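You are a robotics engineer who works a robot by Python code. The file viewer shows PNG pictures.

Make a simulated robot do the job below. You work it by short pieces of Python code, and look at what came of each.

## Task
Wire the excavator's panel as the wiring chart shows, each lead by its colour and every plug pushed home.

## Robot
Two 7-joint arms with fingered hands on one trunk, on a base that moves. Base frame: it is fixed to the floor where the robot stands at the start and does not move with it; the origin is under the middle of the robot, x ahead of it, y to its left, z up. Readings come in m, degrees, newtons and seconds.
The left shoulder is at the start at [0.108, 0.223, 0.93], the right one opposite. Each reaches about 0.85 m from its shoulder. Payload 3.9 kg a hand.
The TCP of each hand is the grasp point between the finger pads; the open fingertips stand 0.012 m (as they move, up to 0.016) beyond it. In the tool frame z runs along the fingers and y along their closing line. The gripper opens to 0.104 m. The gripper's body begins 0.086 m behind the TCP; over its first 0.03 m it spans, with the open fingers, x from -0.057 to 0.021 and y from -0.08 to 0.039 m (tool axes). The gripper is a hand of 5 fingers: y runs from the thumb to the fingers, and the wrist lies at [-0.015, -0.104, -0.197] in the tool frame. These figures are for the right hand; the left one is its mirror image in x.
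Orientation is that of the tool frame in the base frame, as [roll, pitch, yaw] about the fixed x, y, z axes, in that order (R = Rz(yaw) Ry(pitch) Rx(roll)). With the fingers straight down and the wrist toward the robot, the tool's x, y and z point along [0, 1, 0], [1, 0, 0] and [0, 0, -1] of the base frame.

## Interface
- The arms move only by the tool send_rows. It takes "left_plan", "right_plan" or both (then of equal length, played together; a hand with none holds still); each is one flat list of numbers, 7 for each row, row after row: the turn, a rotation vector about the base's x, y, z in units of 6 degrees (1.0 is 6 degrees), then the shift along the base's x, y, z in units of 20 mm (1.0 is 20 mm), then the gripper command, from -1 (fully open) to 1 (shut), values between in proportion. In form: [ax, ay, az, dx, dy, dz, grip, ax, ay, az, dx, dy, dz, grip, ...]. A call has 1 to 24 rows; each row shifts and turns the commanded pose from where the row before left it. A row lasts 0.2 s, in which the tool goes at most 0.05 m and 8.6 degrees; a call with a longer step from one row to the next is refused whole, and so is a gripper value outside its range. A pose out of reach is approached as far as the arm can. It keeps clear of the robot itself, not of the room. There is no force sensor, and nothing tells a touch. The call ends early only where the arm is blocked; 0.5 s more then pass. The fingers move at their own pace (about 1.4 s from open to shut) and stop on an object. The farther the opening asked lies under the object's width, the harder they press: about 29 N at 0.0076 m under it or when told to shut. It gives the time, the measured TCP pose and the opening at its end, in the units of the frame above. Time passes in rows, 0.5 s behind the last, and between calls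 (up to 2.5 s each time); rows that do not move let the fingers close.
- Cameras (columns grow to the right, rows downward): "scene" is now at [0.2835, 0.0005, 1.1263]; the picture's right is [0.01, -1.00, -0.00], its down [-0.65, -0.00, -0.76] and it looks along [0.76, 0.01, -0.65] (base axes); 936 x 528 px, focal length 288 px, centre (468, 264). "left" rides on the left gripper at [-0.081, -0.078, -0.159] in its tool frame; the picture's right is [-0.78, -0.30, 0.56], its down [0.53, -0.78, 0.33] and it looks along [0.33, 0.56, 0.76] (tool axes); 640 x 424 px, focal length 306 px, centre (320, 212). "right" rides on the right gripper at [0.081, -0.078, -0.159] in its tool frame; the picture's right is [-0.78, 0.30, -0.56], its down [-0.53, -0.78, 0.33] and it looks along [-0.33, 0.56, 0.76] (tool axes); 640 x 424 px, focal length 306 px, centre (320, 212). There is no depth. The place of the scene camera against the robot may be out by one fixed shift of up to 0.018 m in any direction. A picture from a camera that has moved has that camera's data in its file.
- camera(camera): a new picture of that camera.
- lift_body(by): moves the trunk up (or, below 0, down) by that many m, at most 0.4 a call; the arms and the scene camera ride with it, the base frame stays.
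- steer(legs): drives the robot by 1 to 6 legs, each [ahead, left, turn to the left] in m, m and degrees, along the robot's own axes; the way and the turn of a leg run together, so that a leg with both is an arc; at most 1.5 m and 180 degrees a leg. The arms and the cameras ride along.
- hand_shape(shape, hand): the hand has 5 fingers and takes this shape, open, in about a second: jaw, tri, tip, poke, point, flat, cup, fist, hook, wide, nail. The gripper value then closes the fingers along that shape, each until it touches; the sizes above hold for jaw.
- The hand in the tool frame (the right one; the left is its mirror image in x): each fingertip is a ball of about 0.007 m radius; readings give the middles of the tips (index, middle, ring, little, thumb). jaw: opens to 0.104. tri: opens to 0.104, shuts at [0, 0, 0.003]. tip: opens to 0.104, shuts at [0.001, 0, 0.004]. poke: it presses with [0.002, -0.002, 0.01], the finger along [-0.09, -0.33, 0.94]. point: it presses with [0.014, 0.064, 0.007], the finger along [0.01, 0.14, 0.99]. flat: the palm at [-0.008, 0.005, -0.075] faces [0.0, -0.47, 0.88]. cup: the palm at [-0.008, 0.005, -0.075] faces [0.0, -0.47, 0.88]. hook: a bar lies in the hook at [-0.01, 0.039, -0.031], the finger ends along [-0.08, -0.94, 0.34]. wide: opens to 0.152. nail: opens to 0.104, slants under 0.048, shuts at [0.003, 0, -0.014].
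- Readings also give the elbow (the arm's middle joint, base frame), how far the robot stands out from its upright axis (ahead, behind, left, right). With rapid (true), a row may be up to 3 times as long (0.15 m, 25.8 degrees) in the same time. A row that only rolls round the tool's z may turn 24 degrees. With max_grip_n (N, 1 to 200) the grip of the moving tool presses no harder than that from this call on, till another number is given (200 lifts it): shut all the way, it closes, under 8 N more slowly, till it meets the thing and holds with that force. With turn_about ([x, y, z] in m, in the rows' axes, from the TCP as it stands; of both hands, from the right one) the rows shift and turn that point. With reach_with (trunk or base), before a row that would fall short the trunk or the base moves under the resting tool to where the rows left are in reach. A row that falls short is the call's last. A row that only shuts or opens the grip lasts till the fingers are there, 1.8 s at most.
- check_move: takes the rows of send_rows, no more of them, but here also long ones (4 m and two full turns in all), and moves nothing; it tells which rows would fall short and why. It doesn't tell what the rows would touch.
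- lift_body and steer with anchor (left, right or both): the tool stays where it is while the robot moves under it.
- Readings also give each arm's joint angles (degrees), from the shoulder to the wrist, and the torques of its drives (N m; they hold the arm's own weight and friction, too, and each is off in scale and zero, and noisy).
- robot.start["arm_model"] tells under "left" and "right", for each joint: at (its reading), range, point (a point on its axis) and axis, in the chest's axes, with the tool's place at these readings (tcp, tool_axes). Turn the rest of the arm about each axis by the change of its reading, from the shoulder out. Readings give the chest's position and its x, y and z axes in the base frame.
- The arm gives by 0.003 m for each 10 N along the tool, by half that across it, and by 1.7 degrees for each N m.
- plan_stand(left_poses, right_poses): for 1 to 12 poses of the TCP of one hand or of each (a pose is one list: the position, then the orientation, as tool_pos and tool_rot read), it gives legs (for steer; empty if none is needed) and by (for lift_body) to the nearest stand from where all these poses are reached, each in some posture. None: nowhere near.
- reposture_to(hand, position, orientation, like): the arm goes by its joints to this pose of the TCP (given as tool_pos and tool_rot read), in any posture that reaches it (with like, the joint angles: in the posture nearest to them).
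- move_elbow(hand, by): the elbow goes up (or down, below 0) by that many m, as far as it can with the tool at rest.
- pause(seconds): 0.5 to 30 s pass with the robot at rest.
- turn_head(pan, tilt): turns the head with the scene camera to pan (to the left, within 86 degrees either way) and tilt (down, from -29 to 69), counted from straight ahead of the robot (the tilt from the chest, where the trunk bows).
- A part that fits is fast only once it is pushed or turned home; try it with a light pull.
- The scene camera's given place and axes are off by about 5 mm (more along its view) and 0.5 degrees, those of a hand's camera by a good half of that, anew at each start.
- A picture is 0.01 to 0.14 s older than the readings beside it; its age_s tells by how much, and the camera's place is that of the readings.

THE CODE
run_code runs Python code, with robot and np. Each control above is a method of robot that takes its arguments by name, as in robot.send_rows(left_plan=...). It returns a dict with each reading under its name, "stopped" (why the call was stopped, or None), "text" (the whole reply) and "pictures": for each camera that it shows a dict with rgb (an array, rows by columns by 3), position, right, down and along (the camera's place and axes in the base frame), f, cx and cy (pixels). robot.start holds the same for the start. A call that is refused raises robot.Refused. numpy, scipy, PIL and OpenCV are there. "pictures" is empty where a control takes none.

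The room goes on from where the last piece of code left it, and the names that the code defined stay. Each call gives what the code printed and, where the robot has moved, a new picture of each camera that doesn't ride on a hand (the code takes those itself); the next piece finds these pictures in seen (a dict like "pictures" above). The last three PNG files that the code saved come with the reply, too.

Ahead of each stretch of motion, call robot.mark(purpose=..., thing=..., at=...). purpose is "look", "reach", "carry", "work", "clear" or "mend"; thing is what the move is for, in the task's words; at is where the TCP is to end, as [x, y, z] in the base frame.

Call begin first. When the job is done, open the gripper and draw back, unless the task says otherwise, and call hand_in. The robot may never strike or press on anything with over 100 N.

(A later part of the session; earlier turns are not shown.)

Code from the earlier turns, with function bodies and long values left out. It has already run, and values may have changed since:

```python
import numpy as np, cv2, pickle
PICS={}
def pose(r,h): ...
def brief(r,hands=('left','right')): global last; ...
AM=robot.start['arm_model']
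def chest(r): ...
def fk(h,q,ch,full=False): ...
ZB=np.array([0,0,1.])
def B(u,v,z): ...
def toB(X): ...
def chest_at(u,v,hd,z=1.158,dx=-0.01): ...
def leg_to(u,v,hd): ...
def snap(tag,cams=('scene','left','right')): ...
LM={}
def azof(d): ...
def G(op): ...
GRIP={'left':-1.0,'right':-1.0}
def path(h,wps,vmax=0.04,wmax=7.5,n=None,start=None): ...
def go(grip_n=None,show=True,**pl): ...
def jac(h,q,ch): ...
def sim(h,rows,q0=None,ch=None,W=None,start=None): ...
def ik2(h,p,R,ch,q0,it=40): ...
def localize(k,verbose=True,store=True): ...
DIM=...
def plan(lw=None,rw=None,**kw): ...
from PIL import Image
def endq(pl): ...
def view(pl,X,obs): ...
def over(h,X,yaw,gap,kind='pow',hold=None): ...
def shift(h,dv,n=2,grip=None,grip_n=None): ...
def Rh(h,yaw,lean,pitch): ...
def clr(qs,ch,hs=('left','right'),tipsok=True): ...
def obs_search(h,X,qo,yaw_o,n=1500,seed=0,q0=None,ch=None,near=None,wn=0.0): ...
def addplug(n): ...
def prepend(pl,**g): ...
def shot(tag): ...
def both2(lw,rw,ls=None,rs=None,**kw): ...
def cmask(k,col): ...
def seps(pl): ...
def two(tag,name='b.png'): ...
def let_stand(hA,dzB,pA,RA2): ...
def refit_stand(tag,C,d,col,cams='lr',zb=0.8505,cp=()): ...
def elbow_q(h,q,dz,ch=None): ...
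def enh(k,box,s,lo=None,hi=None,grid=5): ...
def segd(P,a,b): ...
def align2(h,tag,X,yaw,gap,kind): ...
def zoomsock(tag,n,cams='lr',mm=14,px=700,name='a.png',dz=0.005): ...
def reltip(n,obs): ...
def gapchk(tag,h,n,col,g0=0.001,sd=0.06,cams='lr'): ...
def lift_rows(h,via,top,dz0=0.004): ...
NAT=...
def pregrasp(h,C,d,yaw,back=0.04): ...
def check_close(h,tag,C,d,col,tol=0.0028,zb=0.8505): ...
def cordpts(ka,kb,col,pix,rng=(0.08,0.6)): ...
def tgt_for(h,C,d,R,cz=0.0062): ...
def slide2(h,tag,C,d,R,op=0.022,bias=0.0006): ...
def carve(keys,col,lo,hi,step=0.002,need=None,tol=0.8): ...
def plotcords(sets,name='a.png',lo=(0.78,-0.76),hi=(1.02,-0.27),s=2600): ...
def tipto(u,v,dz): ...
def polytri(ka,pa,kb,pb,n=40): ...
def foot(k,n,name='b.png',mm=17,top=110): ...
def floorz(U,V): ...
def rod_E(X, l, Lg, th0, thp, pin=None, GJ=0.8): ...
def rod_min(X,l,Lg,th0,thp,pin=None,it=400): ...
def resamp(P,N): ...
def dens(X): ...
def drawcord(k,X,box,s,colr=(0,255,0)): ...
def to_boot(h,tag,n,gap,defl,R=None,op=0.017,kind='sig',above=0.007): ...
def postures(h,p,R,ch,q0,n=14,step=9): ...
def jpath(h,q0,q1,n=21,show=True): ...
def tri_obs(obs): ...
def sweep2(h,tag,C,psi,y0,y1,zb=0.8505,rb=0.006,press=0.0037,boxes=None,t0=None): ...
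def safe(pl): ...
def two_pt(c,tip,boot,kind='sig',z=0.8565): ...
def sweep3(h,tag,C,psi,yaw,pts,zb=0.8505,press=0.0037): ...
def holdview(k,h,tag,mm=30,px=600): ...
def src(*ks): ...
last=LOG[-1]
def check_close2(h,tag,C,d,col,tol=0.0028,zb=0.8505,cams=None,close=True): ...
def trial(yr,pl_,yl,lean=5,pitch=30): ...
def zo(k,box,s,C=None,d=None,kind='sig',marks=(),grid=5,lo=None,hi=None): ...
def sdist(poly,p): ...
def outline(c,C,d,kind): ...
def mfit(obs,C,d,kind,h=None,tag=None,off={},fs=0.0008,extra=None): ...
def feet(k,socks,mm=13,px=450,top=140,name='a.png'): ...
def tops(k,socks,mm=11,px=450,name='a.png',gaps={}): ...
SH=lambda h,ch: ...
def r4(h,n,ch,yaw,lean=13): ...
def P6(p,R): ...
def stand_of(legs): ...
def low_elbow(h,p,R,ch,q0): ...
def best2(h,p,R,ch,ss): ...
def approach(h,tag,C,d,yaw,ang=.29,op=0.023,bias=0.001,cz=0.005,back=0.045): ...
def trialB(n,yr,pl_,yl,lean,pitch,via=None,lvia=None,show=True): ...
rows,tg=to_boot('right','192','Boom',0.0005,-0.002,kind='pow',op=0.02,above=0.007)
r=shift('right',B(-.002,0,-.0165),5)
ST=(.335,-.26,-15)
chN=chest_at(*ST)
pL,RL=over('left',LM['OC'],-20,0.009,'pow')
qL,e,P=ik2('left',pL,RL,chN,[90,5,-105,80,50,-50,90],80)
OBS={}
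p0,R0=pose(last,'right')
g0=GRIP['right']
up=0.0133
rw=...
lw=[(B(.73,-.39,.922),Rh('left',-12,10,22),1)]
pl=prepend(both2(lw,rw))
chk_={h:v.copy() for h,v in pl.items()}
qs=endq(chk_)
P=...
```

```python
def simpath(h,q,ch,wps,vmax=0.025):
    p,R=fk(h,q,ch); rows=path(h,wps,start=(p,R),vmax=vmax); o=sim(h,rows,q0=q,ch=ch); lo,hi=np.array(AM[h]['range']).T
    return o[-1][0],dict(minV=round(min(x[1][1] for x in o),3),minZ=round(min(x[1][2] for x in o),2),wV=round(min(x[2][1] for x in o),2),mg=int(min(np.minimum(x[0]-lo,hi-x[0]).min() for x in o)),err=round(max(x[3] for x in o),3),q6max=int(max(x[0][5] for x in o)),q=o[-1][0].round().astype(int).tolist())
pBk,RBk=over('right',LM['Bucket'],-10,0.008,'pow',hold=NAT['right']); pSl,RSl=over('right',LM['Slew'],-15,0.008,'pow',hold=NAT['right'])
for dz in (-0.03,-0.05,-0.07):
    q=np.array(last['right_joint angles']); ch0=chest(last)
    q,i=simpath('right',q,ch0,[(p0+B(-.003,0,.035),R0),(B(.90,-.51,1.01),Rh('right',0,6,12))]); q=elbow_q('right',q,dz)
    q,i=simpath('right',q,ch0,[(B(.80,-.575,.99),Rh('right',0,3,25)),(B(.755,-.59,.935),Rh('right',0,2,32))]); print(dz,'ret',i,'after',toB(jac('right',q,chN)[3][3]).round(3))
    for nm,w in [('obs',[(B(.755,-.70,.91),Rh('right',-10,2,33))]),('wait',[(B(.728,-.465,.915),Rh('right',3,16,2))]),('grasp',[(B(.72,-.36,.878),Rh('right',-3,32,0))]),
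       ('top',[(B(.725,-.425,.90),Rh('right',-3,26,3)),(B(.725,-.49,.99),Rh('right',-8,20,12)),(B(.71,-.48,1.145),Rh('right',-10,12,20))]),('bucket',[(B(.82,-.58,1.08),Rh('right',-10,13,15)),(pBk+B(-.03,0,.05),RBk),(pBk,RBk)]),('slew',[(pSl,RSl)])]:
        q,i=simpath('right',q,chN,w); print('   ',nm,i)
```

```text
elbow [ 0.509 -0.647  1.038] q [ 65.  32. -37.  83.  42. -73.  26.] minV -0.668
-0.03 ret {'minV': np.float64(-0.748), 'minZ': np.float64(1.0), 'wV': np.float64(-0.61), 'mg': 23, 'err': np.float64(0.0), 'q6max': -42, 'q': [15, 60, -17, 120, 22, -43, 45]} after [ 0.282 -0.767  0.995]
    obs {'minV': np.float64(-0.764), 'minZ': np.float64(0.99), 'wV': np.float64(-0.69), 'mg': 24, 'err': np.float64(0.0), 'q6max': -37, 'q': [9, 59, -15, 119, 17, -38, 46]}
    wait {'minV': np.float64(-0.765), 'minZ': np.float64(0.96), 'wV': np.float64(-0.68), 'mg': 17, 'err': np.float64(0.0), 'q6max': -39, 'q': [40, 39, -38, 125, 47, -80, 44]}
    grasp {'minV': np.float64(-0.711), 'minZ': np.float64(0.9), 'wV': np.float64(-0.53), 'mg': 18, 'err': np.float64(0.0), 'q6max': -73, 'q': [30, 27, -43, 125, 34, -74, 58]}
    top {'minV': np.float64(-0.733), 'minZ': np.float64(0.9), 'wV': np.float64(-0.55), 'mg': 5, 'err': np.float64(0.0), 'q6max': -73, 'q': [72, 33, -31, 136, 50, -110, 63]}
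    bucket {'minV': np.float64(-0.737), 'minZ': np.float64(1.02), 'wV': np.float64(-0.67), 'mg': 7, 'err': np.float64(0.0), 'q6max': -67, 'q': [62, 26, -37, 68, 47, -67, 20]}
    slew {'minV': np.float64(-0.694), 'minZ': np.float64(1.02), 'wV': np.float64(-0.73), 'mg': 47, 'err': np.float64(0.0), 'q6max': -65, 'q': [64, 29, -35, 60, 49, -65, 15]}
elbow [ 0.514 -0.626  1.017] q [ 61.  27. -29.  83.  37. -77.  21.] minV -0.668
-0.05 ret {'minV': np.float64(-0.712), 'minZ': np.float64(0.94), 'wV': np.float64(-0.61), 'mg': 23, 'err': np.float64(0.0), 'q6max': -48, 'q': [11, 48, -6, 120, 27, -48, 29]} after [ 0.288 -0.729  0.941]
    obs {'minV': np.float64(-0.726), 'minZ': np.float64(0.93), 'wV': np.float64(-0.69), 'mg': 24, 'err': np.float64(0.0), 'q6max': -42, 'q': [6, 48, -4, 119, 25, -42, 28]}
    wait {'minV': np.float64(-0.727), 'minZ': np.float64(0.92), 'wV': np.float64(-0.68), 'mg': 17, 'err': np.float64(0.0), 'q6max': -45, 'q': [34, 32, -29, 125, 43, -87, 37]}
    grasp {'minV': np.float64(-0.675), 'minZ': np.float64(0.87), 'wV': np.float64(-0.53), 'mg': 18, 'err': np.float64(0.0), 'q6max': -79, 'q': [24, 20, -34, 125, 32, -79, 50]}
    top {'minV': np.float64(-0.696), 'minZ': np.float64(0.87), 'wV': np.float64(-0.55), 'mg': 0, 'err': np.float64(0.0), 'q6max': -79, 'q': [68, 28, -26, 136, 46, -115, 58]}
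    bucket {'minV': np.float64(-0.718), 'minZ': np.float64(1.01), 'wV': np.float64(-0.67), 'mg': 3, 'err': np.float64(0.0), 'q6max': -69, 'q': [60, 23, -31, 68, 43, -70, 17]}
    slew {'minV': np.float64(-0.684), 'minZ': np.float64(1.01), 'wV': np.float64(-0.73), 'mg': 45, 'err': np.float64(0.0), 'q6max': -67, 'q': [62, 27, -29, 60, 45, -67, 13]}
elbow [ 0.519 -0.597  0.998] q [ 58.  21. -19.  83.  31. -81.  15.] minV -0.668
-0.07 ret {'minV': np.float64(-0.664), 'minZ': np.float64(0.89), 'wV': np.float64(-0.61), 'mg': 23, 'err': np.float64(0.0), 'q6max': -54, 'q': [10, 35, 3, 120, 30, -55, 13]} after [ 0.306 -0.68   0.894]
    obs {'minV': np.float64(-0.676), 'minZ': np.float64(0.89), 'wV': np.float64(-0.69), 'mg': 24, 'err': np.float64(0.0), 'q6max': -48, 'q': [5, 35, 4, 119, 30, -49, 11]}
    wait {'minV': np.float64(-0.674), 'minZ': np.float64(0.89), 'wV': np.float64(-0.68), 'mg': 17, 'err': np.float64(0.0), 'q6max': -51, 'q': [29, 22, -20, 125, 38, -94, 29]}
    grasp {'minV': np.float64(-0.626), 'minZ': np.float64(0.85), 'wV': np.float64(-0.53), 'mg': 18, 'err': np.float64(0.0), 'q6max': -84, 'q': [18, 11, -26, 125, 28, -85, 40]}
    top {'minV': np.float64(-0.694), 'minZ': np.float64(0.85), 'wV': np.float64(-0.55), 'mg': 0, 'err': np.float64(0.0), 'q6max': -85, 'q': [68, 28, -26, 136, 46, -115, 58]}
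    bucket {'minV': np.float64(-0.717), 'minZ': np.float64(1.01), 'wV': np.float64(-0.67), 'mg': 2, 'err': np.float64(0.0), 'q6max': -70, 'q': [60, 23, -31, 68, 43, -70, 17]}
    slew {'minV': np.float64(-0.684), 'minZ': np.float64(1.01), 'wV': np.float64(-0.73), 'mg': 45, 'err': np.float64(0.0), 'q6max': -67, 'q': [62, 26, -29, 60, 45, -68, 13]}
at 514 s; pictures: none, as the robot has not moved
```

```python
p0,R0=pose(last,'right'); GRIP['right']=G(0.024)
rw=[(p0+B(-.003,0,.035),R0,None,0.012),(B(.90,-.51,1.01),Rh('right',0,6,12),None,0.025)]
pl=prepend(both2(lw,rw)); ok=safe(pl); pl['right'][0,3:6]=B(.002,0,0.0133)/0.02
if ok:
    robot.mark(purpose='clear',thing='black lead: plug in BOOM MOTOR',at=[float(x) for x in B(.755,-.59,.935)])
    r=go(**pl); r=robot.move_elbow(hand='right',by=-0.04); brief(r,('right',))
    pl=plan(rw=[(B(.80,-.575,.99),Rh('right',0,3,25),None,0.035),(B(.755,-.59,.935),Rh('right',0,2,32),G(0.026),0.03)]); ok=safe(pl)
    qs=endq(pl)
    for h in qs:
        J,p,R,P=jac(h,qs[h],chN); print(h,qs[h].round(),'after the drive: tcp',toB(p).round(3),'yaw',round(azof(R[:,1])),'elbow',toB(P[3]).round(3),'wrist',toB(P[5]).round(3))
    print({k:round(float(v),3) for k,v in clr(qs,chN).items() if v<0.07})
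    if ok: r=go(**pl); print(r['stands out']); shot('195'); two('195')
```

```text
left 7 q [ 81.  10. -96. 107.  16. -81. 101.] elbow end [ 0.62 -0.01  1.09] minV -0.01 minZ 1.089 wrist [ 0.57 -0.31  1.06] err 0.0 margin 33.0
right 7 q [ 71.  38. -50.  84.  49. -67.  32.] elbow end [ 0.5  -0.67  1.07] minV -0.672 minZ 1.064 wrist [ 0.75 -0.55  1.18] err 0.0 margin 47.0
[(-0.018, 'r:pBoom', 0, 'tips'), (0.029, 'r:pDipper', 0, 'little'), (0.039, 'l:pIB', 0, 'fing'), (0.042, 'l:gear', 0, 'cuff'), (0.042, 'l:pIA', 0, 'fing')]
safe
t 515.8 stopped None base [0.322, -0.1488, 12.6] chest [0.3092, -0.1521, 1.1582]
  left [0.8142, -0.153, 0.9208] [157.6, 9.2, 91.5] open 0.0035 q [81.5, 9.7, -96.2, 107.6, 16.5, -81.5, 100.6] elbow [0.6029, 0.1794, 1.0891]
  right [1.0091, -0.2192, 1.009] [168.8, -5.7, 108.8] open 0.0247 q [71.5, 38.1, -50.1, 84.0, 49.5, -68.3, 31.5] elbow [0.6846, -0.4927, 1.0704]
t 516.7 stopped None base [0.322, -0.1488, 12.6] chest [0.3098, -0.1517, 1.1582]
  right [1.0093, -0.2195, 1.0088] [168.9, -5.8, 108.7] open 0.0247 q [64.5, 32.1, -36.2, 83.8, 42.5, -74.7, 24.8] elbow [0.6822, -0.4659, 1.0359]
right 7 q [ 13.  59. -15. 121.  23. -44.  43.] elbow end [ 0.29 -0.74  0.99] minV -0.746 minZ 0.99 wrist [ 0.56 -0.61  1.05] err 0.0 margin 23.0
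[(0.031, 'r:wallR', 5, 'elbow'), (0.045, 'arms', 5, ('cam', 'cam')), (0.071, 'r:pOA', 1, 'tips'), (0.082, 'r:pDipper', 0, 'tips')]
safe
left [ 81.  10. -96. 108.  16. -82. 101.] after the drive: tcp [ 0.769 -0.492  0.923] yaw -22 elbow [ 0.736 -0.1    1.089] wrist [ 0.631 -0.383  1.061]
right [ 13.  59. -15. 121.  23. -44.  43.] after the drive: tcp [ 0.759 -0.693  0.936] yaw -10 elbow [ 0.279 -0.764  0.99 ] wrist [ 0.565 -0.681  1.048]
{'arms': 0.046, 'lgear': 0.04, 'lbench': 0.051, 'lpanel': 0.025, 'lpOA': 0.029, 'lpID': 0.037, 'lpIB': 0.062, 'lpIC': 0.043, 'rwallR': 0.013, 'rbench': 0.065, 'rpanel': 0.042}
t 518.5 stopped None base [0.322, -0.1488, 12.6] chest [0.3073, -0.1536, 1.1592]
  right [0.8977, -0.3356, 0.9363] [148.1, -1.6, 108.6] open 0.0259 q [13.8, 58.4, -15.0, 120.8, 22.9, -44.2, 42.6] elbow [0.5067, -0.6175, 0.9857]
[0.559, 0.382, 0.315, 0.582]
at 519 s; pictures: scene, b.png
```

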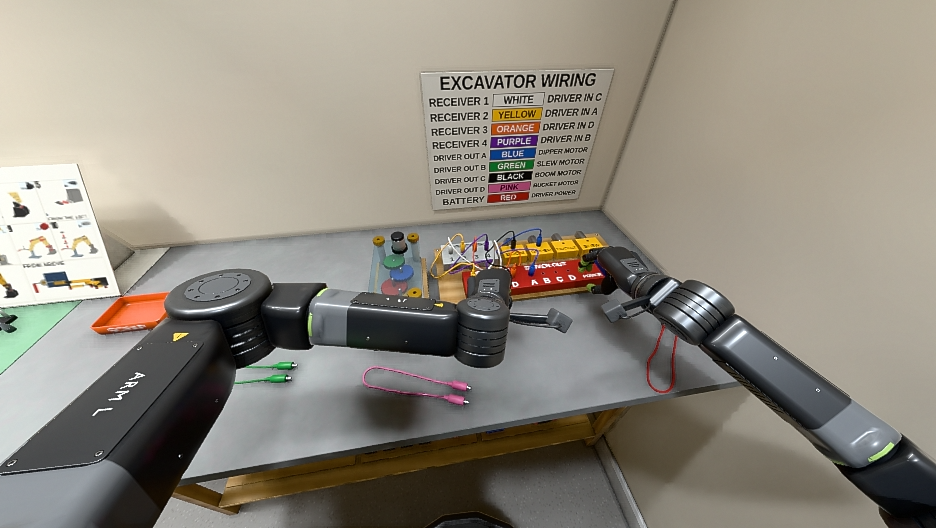

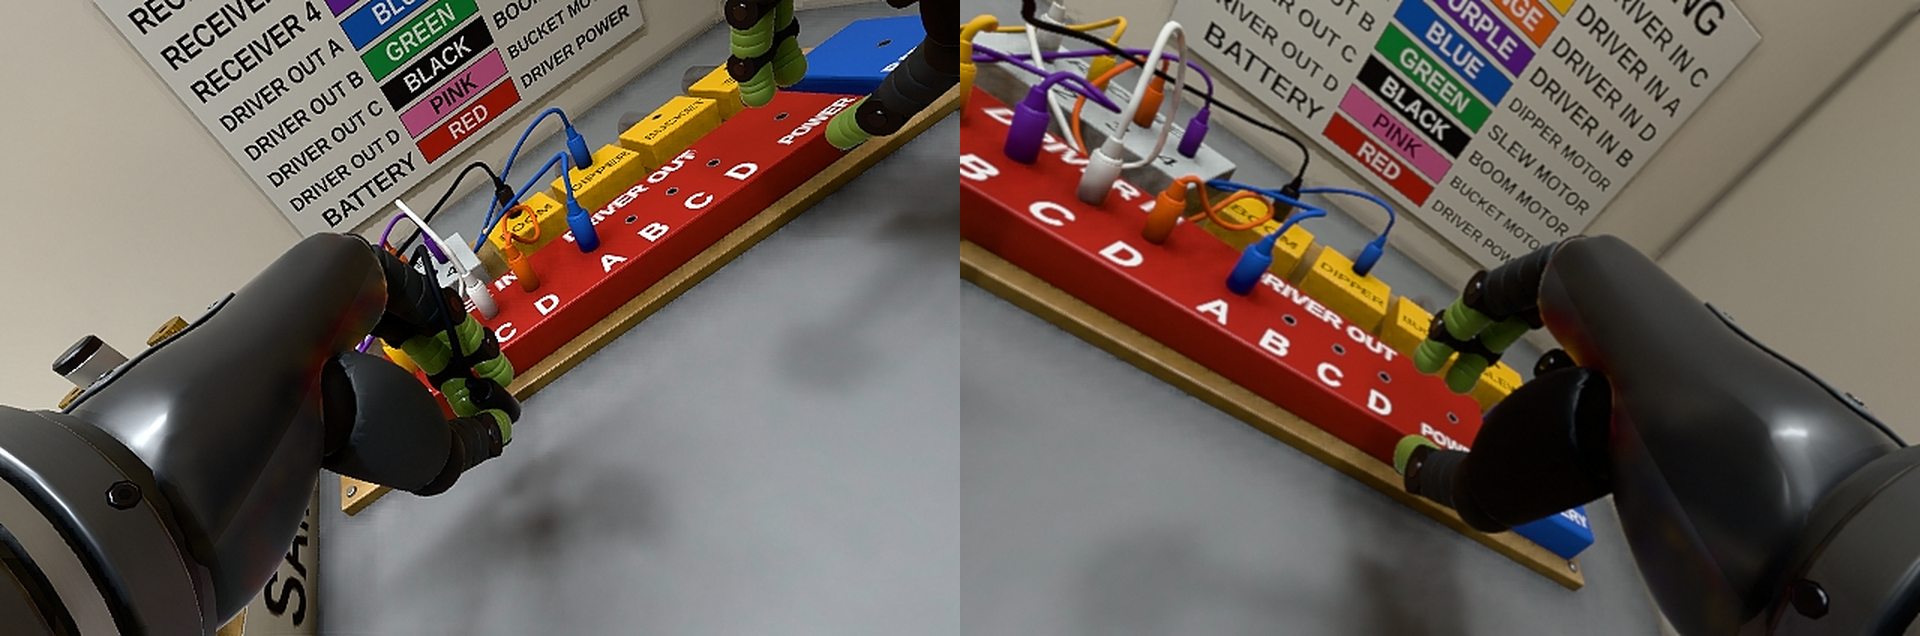

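```python
import time
snap('196')
for c in 'slr': localize(c+'196')
o=Image.new('RGB',(1280,424+722))
o.paste(Image.fromarray(PICS['s196']['rgb']).resize((1280,722),Image.LANCZOS),(0,0))
o.paste(Image.fromarray(PICS['l196']['rgb']),(0,722)); o.paste(Image.fromarray(PICS['r196']['rgb']),(640,722))
o.save('a.png')
print({k:v for k,v in last.items() if k not in('pictures','text')})
```

```text
s196 8 marks rms 0.17 pn [-0.3 -0.2  0.1] [-0.   -0.   -0.01]
l196 6 marks rms 0.11 pn [-0.7 -0.3 -0.8] [-0.08  0.09  0.02]
r196 4 marks rms 0.12 pn [-1.   0.8  0.1] [0.05 0.04 0.02]
{'stopped': None, 't': 518.5, 'left_tool_pos': [0.814, -0.1532, 0.9207], 'left_tool_rot': [157.6, 9.2, 91.4], 'left_opening': 0.0037, 'left_shape': 'tri', 'left_fingertips': [[-0.0089, 0.0101, 0.0051], [0.0092, 0.0037, 0.0031], [0.0245, -0.0046, -0.0664], [0.0374, -0.0061, -0.0702], [0.0015, -0.0121, 0.0029]], 'left_joint angles': [81.4, 9.8, -96.3, 107.4, 16.5, -81.2, 100.6], 'left_joint torques': [14.04, -0.06, 5.76, 0.79, -1.15, 0.02, -0.01], 'left_elbow': [0.6008, 0.1814, 1.089], 'right_tool_pos': [0.8977, -0.3356, 0.9363], 'right_tool_rot': [148.1, -1.6, 108.6], 'right_opening': 0.0259, 'right_shape': 'tri', 'right_fingertips': [[0.0088, 0.0202, 0.004], [-0.0091, 0.02, 0.0046], [-0.0251, -0.0075, -0.0544], [-0.0351, -0.0079, -0.0613], [-0.0005, -0.021, 0.003]], 'right_joint angles': [13.8, 58.4, -15.0, 120.8, 22.9, -44.2, 42.6], 'right_joint torques': [8.51, 8.62, 6.35, 3.41, -0.44, 0.75, -0.01], 'right_elbow': [0.5067, -0.6175, 0.9857], "right joints allow a turn about the tool's z of": [130.0, -30.0], 'trunk travel left (down, up)': [-0.273, 0.118], 'robot x, y, heading': [0.322, -0.1488, 12.6], 'stands out': [0.559, 0.382, 0.315, 0.582], 'chest position': [0.3073, -0.1536, 1.1592], 'chest axes':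 [[0.9748, 0.2167, -0.0526], [-0.2169, 0.9762, 0.0018], [0.0517, 0.0096, 0.9986]], 'head pan, tilt': [-5.1, 38.1]}
at 519 s; pictures: a.png
```

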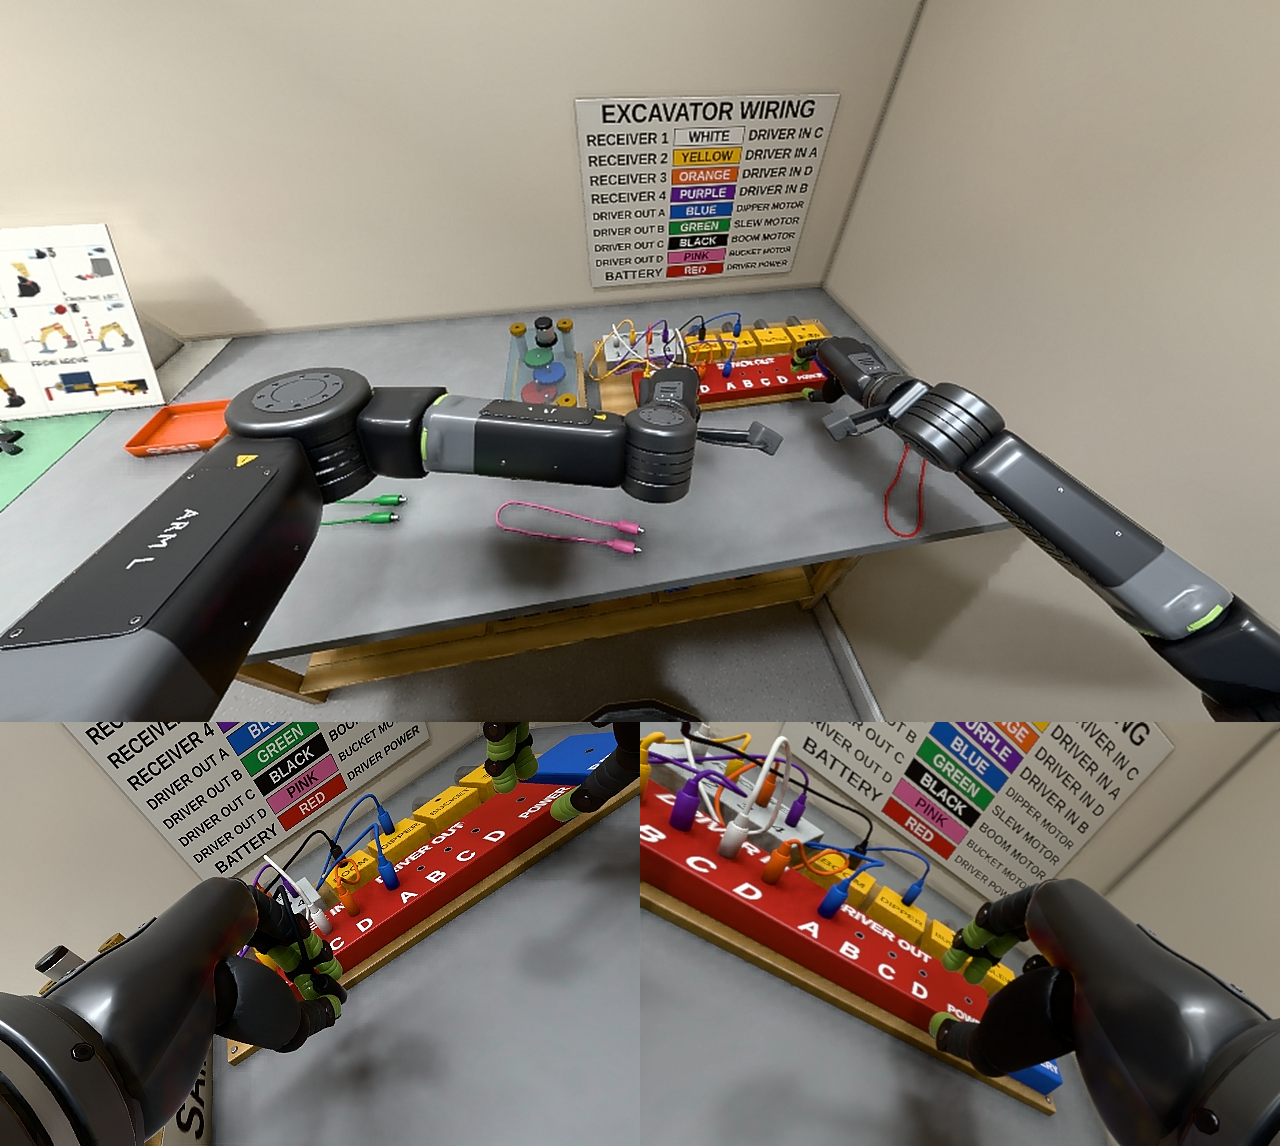

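```python
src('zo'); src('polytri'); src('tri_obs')
o=Image.new('RGB',(1500,1400))
o.paste(zo('l196',(220,50,420,290),3.5),(0,0)); o.paste(zo('r196',(0,0,260,200),3.0),(710,0)); o.paste(zo('s196',(430,215,570,300),6.5),(0,845))
o.save('a.png')
```

```text
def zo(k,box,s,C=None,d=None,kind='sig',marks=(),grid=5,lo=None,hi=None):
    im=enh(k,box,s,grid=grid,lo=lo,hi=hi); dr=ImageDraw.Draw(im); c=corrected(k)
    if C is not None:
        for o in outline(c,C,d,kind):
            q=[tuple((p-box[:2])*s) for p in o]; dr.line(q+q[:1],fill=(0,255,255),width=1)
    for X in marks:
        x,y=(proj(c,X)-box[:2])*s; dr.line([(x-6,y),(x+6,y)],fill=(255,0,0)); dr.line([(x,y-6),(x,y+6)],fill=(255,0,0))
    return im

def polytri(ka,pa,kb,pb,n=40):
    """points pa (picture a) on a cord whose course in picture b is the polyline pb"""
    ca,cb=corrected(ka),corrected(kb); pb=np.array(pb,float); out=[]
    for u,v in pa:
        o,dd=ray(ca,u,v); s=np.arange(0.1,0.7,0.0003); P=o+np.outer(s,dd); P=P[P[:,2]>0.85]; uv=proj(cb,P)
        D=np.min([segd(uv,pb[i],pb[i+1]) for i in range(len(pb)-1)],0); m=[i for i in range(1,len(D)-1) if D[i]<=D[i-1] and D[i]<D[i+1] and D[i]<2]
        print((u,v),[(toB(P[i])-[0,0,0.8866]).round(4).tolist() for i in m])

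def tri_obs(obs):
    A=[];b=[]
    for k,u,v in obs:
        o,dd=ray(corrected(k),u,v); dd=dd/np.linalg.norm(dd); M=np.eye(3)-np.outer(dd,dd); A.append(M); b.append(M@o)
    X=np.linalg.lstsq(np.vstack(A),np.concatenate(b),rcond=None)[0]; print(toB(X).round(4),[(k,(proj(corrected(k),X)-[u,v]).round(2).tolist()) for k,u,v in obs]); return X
at 519 s; pictures: a.png
```

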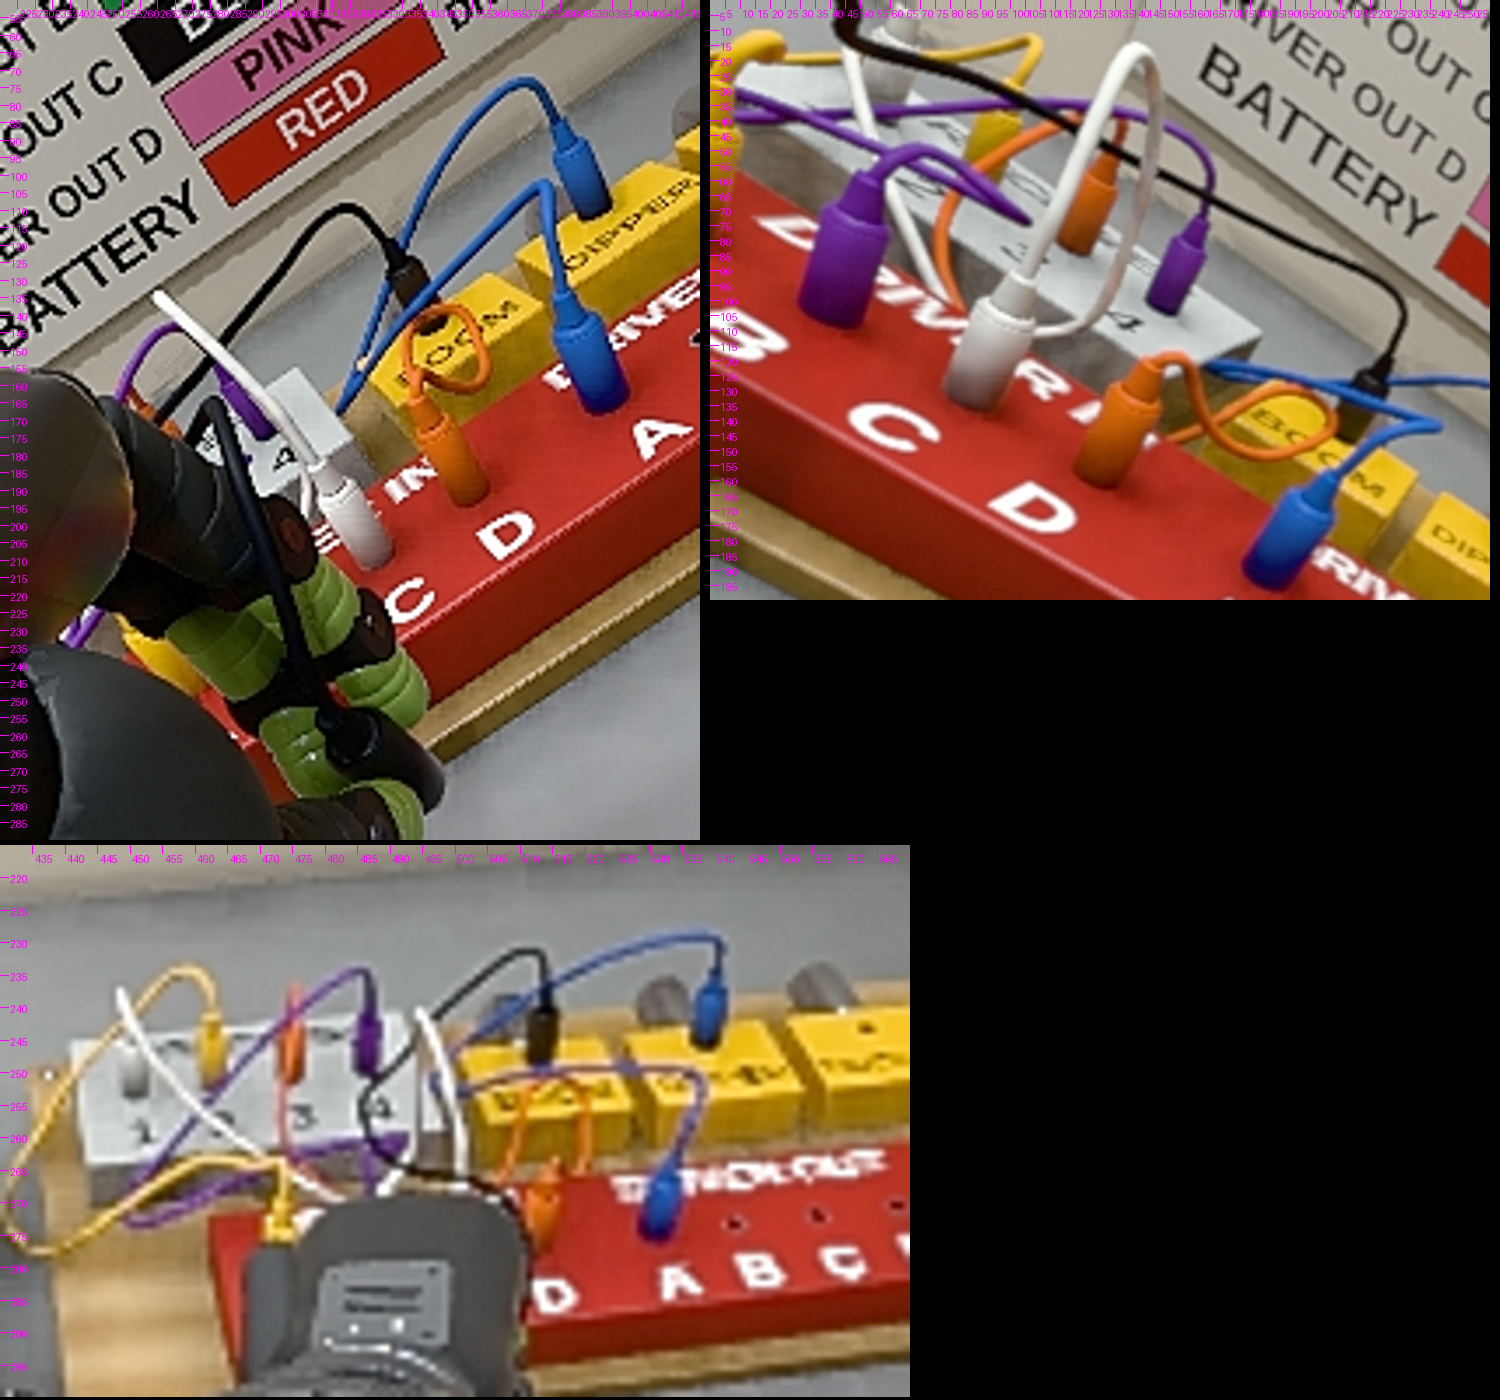

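```python
pb=[(222,117),(231,100),(226,91),(200,78),(170,67),(140,53),(110,36),(80,22),(50,15),(45,8),(43,0)]
polytri('s196',[(513,233),(510,231),(505,234),(497,241),(491,247),(487,252),(486,256),(487,261),(492,265),(500,267),(507,269)],'r196',pb)
W=tri_obs([('r196',142,15),('s196',494.5,240.5),('l196',265,134)]); print(toB(W)-[0,0,0.8866])
print('Boom',toB(LM['Boom']),'OC',toB(LM['OC']),'IC',toB(LM['IC']))
print(DIM)
polytri('l196',[(297,250),(297,220),(290,195),(285,172),(281,163)],'s196',[(492,265),(500,267),(507,269),(510,272),(511,280),(511,290)])
```

```text
(513, 233) []
(510, 231) []
(505, 234) []
(497, 241) []
(491, 247) [[0.8879, -0.4043, 0.0573]]
(487, 252) [[0.867, -0.3895, 0.0606]]
(486, 256) [[0.8506, -0.3832, 0.0629]]
(487, 261) [[0.8323, -0.3812, 0.0638]]
(492, 265) []
(500, 267) [[0.791, -0.3987, 0.0797], [0.7951, -0.4001, 0.0759]]
(507, 269) [[0.7742, -0.4082, 0.0876], [0.78, -0.4104, 0.082]]
[ 0.8703 -0.4065  0.9744] [('r196', [2.34, 0.54]), ('s196', [0.01, 0.51]), ('l196', [-1.21, 0.34])]
[ 0.8703 -0.4065  0.0878]
Boom [ 0.9429 -0.4818  0.8867] OC [ 0.8339 -0.5576  0.8865] IC [ 0.8365 -0.416   0.8865]
{'sig': {'rb': 0.006, 'lb': 0.026, 'lp': 0.0142, 'rp': 0.00175, 'lc': 0.01, 'r1': 0.0039, 'r2': 0.0027}, 'pow': {'rb': 0.0066, 'lb': 0.0265, 'lp': 0.009, 'rp': 0.00275, 'lc': 0.01, 'r1': 0.0043, 'r2': 0.003}}
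(297, 250) []
(297, 220) [[0.7168, -0.3983, 0.084]]
(290, 195) [[0.7284, -0.4024, 0.0923]]
(285, 172) [[0.7486, -0.4067, 0.0962], [0.7853, -0.4052, 0.0807]]
(281, 163) [[0.7524, -0.4077, 0.1006]]
at 519 s; pictures: none, as the robot has not moved
```

```python
ST=(.335,-.26,-15); chN=chest_at(*ST); print(leg_to(*ST))
pL,RL=pose(last,'left')
pl=plan(lw=[(B(.752,-.40,1.012),RL)],vmax=0.02); safe(pl)
qL=endq(pl)['left']; qR=elbow_q('right',last['right_joint angles'],-0.035)
for h,q in (('left',qL),('right',qR)):
    J,p,R,P=jac(h,q,chN); print(h,'tcp',toB(p).round(3),'elbow',toB(P[3]).round(3),'shoulder',toB(P[0]).round(3),'wrist',toB(P[5]).round(3))
print(sorted([(round(v,3),k) for k,v in clr(dict(left=qL,right=qR),chN).items()])[:6])
pO,RO=over('left',LM['OC'],-20,.009,'pow')
print(toB(pO).round(3),simpath('left',qL,chN,[(pO+ZB*0.04,RO),(pO,RO)]))
```

```text
[0.07498922766638412, -0.008987610526694067, -10.200000000000001]
left 6 q [ 90.   9. -88. 105.  29. -82.  93.] elbow end [ 0.63 -0.02  1.14] minV -0.017 minZ 1.096 wrist [ 0.59 -0.32  1.15] err 0.0 margin 32.0
[(0.046, 'arms', 0, ('cam', 'cam')), (0.07, 'l:pIB', 0, 'fing'), (0.071, 'l:pIC', 0, 'fing'), (0.075, 'l:gear', 0, 'palm')]
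safe
elbow [ 0.294 -0.718  0.951] q [ 11.  50.  -7. 121.  26. -48.  32.] minV -0.741
left tcp [ 0.79  -0.505  1.014] elbow [ 0.742 -0.107  1.141] shoulder [ 0.401 -0.118  1.156] wrist [ 0.652 -0.396  1.152]
right tcp [ 0.761 -0.692  0.937] elbow [ 0.286 -0.737  0.951] shoulder [ 0.321 -0.415  1.156] wrist [ 0.567 -0.68   1.048]
[(np.float64(0.04), 'rwallR'), (np.float64(0.041), 'rpanel'), (np.float64(0.065), 'rbench'), (np.float64(0.074), 'lpOA'), (np.float64(0.084), 'arms'), (np.float64(0.088), 'lpID')]
[ 0.835 -0.556  0.923] (array([ 82.1786,   1.334 , -86.4893,  77.738 ,  39.5818, -65.3618,  84.1108]), {'minV': np.float64(-0.147), 'minZ': np.float64(1.1), 'wV': np.float64(-0.45), 'mg': 24, 'err': np.float64(0.0), 'q6max': -65, 'q': [82, 1, -86, 78, 40, -65, 84]})
at 519 s; pictures: scene
```

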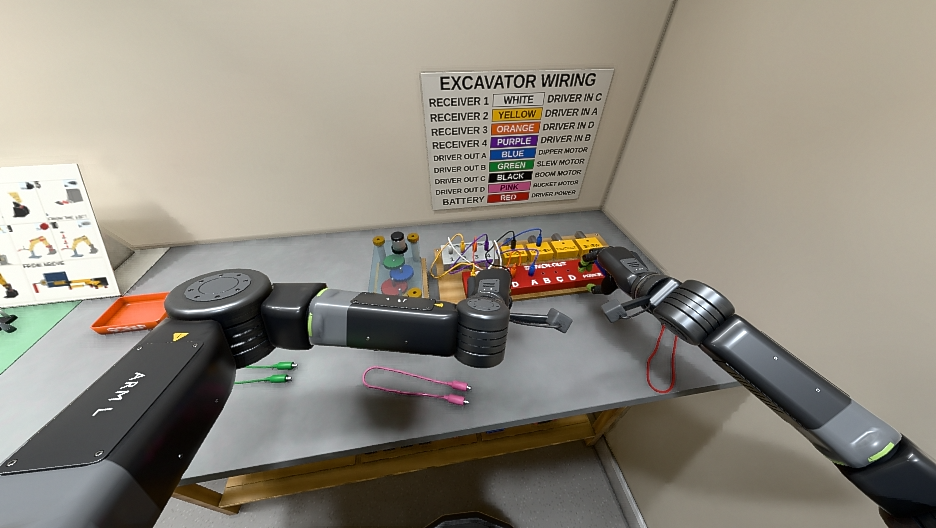

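```python
robot.mark(purpose='carry',thing='black lead, second plug, to DRIVER OUT C',at=[float(x) for x in pO])
r=go(**pl)
r=robot.move_elbow(hand='right',by=-0.035); brief(r); print(toB(r['right_elbow']).round(3))
snap('197')
for c in 'slr': localize(c+'197')
o=Image.new('RGB',(1500,1400))
o.paste(zo('l197',(180,120,420,400),3.0),(0,0)); o.paste(zo('r197',(0,0,260,200),3.0),(720,0)); o.paste(zo('s197',(430,200,570,285),6.5),(0,845))
o.save('a.png')
```

```text
t 520.1 stopped None base [0.322, -0.1488, 12.6] chest [0.3091, -0.1531, 1.157]
  left [0.8383, -0.1588, 1.0133] [157.6, 9.1, 91.5] open 0.0037 q [90.1, 8.5, -87.5, 104.8, 28.7, -82.6, 93.1] elbow [0.6131, 0.1771, 1.1425]
t 520.8 stopped None base [0.322, -0.1488, 12.6] chest [0.3079, -0.1525, 1.159]
  left [0.837, -0.159, 1.0128] [157.6, 9.2, 91.4] open 0.0037 q [89.8, 8.6, -87.7, 104.8, 28.4, -82.4, 93.2] elbow [0.6115, 0.1732, 1.1417]
  right [0.8978, -0.3351, 0.936] [148.3, -1.9, 108.5] open 0.0259 q [11.4, 51.4, -8.4, 120.7, 26.1, -47.4, 32.8] elbow [0.4983, -0.5958, 0.9568]
[ 0.297 -0.718  0.957]
s197 7 marks rms 0.14 pn [-0.3  0.1  0.1] [-0.02 -0.    0.01]
l197 5 marks rms 0.1 pn [-0.4 -0.  -0.1] [-0.02 -0.    0.  ]
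r197 4 marks rms 0.12 pn [-0.9  0.6  0.3] [0.02 0.02 0.03]
at 521 s; pictures: scene, a.png
```

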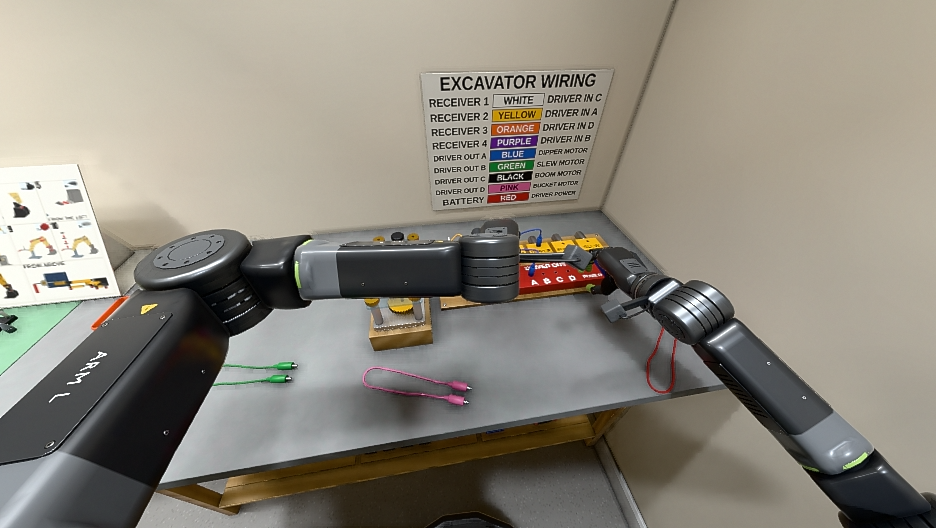

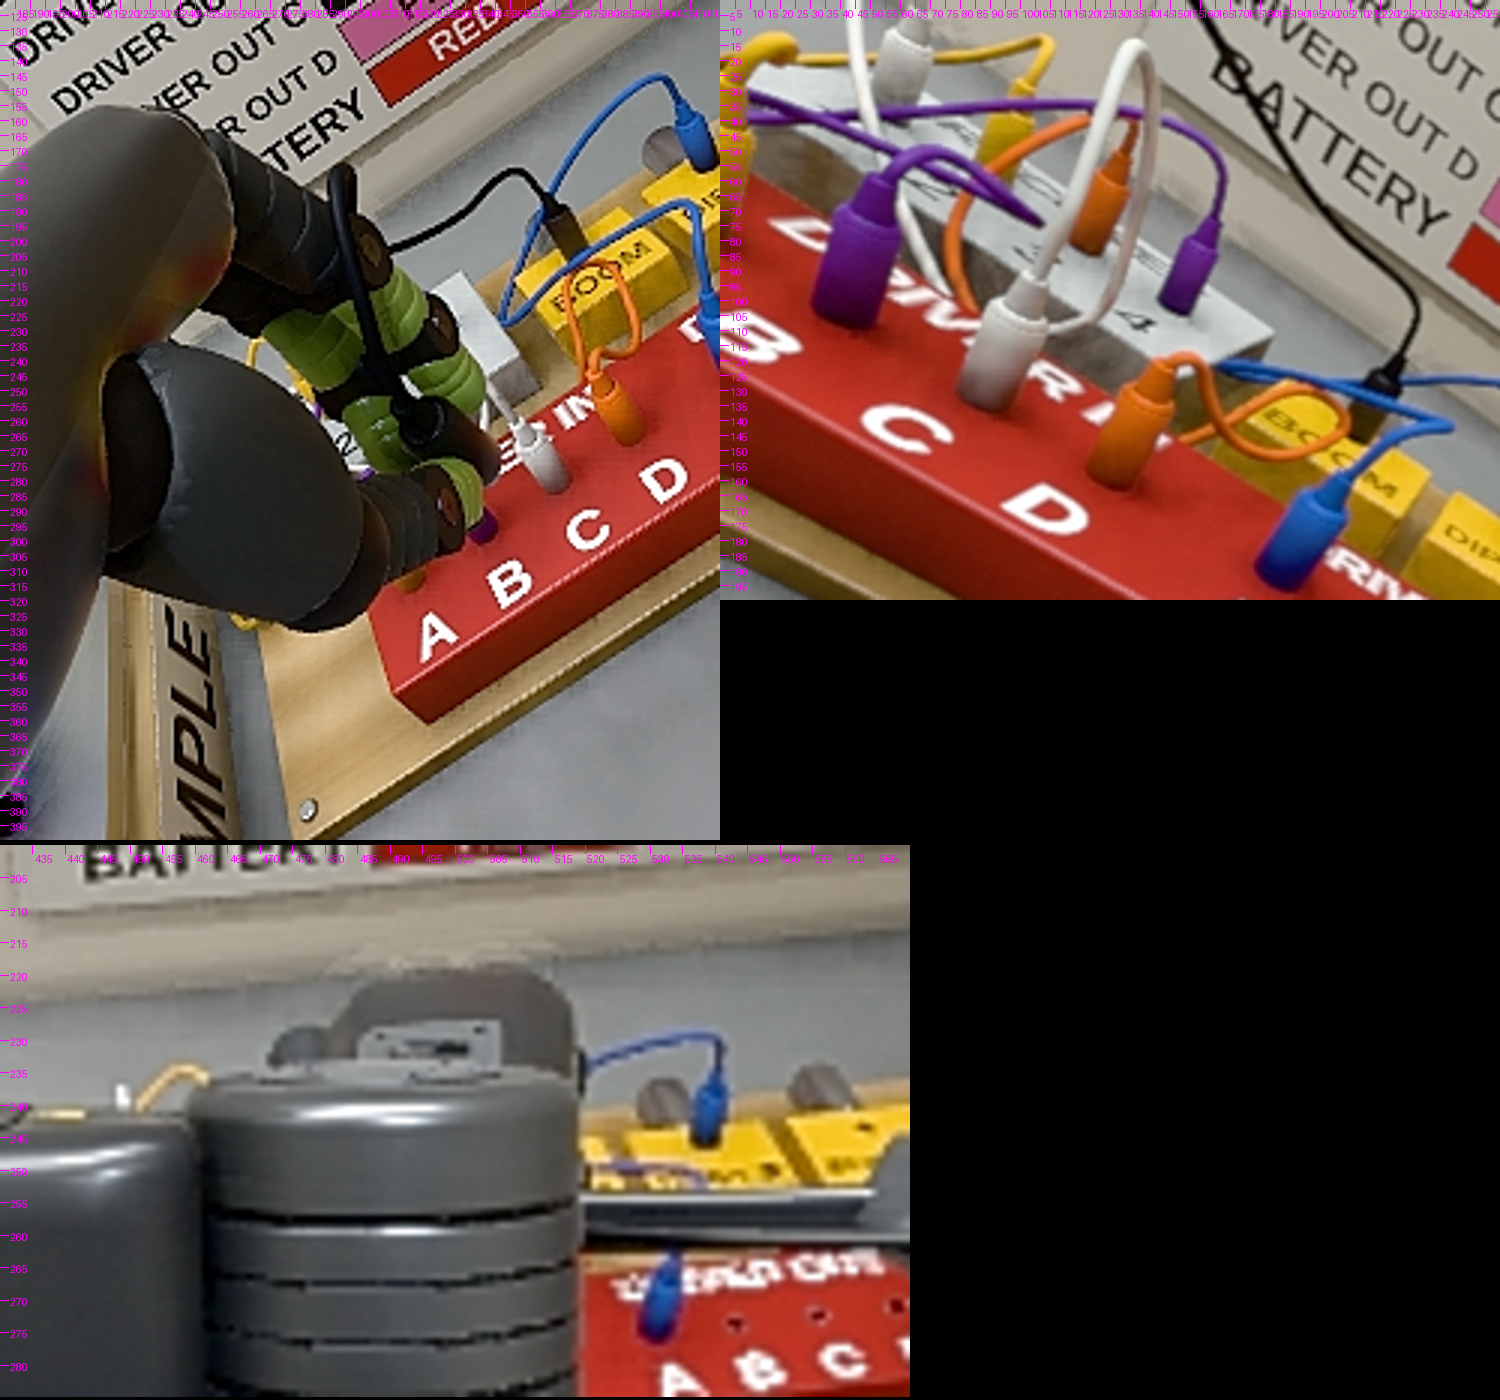

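```python
leg=leg_to(*ST); print(leg)
r=robot.steer(legs=[leg]); brief(r); print(r['text'][:300])
x,y,hd=r['robot x, y, heading']; print('base',toB([x,y,0]).round(3),hd-17.4,'elbow',toB(r['right_elbow']).round(3),'L',toB(r['left_tool_pos']).round(3),'R',toB(r['right_tool_pos']).round(3))
snap('198')
for c in 'slr': localize(c+'198')
o=Image.new('RGB',(1280,424))
o.paste(Image.fromarray(PICS['l198']['rgb']),(0,0)); o.paste(Image.fromarray(PICS['r198']['rgb']),(640,0))
o.save('a.png')
```

```text
[0.07498922766638412, -0.008987610526694067, -10.200000000000001]
t 522.6 stopped None base [0.395, -0.1463, 2.2] chest [0.3823, -0.1506, 1.1593]
  left [0.9004, -0.2501, 1.0135] [157.7, 9.1, 81.2] open 0.0037 q [89.8, 8.6, -87.7, 104.9, 28.4, -82.4, 93.3] elbow [0.7387, 0.1225, 1.141]
  right [0.9293, -0.4355, 0.9356] [148.1, -1.7, 98.2] open 0.0259 q [11.3, 51.3, -8.4, 120.8, 25.7, -47.5, 33.0] elbow [0.4887, -0.6213, 0.9567]
t: 522.6
left_tool_pos: [0.9004, -0.2501, 1.0135]
left_tool_rot: [157.7, 9.1, 81.2]
left_opening: 0.0037
left_shape: tri
left_fingertips: [[-0.0089, 0.0101, 0.0051], [0.0092, 0.0037, 0.0031], [0.0245, -0.0046, -0.0664], [0.0374, -0.0061, -0.0702], [0.0015, -0.0121, 0.0029]]
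left_joint angles: [89.8,
base [ 0.333 -0.258  0.   ] -15.2 elbow [ 0.281 -0.739  0.957] L [ 0.784 -0.508  1.014] R [ 0.757 -0.693  0.936]
s198 5 marks rms 0.09 pn [ 0.2 -0.1 -0.1] [-0.01 -0.02  0.01]
l198 7 marks rms 0.16 pn [ 0.7  0.  -0.5] [0.03 0.05 0.11]
r198 7 marks rms 0.1 pn [-0.2  0.2 -0.5] [0.03 0.03 0.06]
at 523 s; pictures: scene, a.png
```

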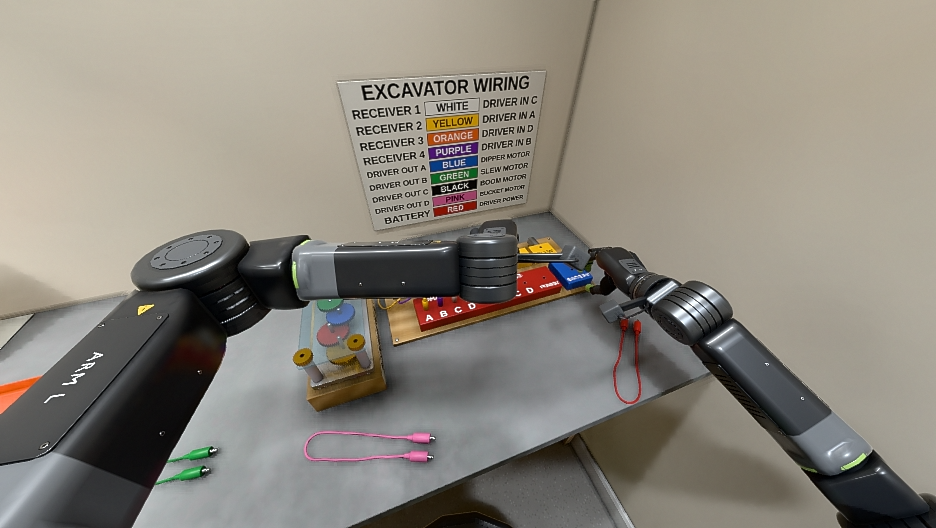

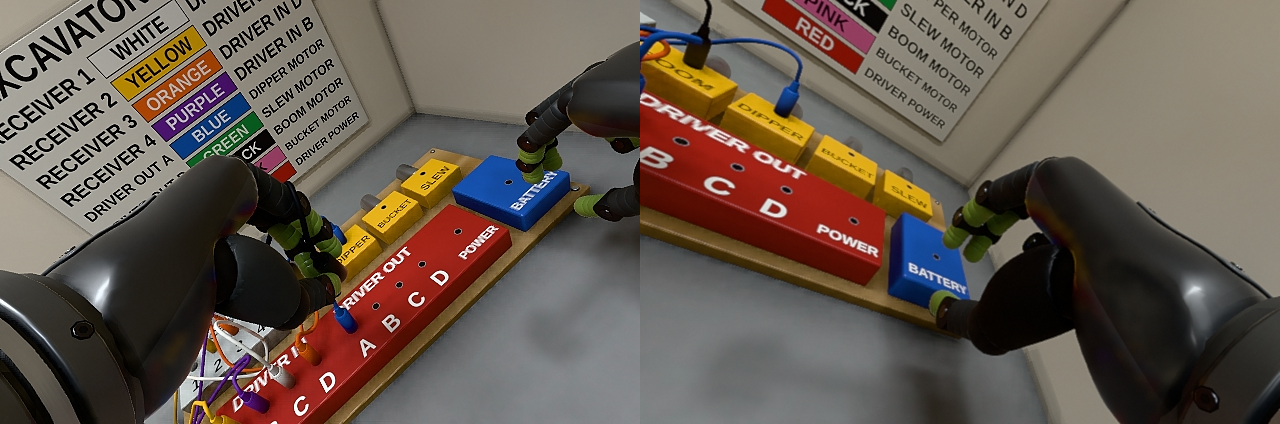

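```python
pO,RO=over('left',LM['OC'],-20,.010,'pow')
pl=plan(lw=[(pO+B(-.008,.004,0.045),RO),(pO,RO)],vmax=0.016); safe(pl); view(pl,LM['OC']+ZB*0.01,'right')
print(pl['left'].round(2))
```

```text
left 9 q [ 82.   2. -86.  78.  39. -65.  84.] elbow end [ 0.72 -0.15  1.1 ] minV -0.146 minZ 1.097 wrist [ 0.74 -0.45  1.1 ] err 0.0 margin 25.0
[(0.018, 'l:pOA', 8, 'little'), (0.045, 'l:gear', 8, 'elbow'), (0.046, 'l:pID', 8, 'little'), (0.054, 'l:pDipper', 8, 'fing')]
safe
right cam sees at [103. 156.] dist 0.254 elev 33.0 az 9 [(0.029, 'l:thumb'), (0.048, 'l:fing'), (0.049, 'r:wrist')]
head [(-0.001, 'l:wrist'), (0.005, 'l:thumb'), (0.014, 'l:thenar')]
[[-0.09  0.3   0.02  0.42 -0.25 -0.16  1.  ]
 [-0.16  0.54  0.03  0.7  -0.41 -0.35  1.  ]
 [-0.16  0.54  0.03  0.61 -0.35 -0.43  1.  ]
 [-0.16  0.54  0.03  0.49 -0.26 -0.49  1.  ]
 [-0.16  0.54  0.03  0.36 -0.16 -0.54  1.  ]
 [-0.07  0.23  0.01  0.23 -0.05 -0.59  1.  ]
 [ 0.    0.    0.    0.19 -0.03 -0.71  1.  ]
 [ 0.    0.    0.    0.11 -0.02 -0.8   1.  ]
 [ 0.    0.    0.    0.01 -0.   -0.38  1.  ]]
at 526 s; pictures: scene
```

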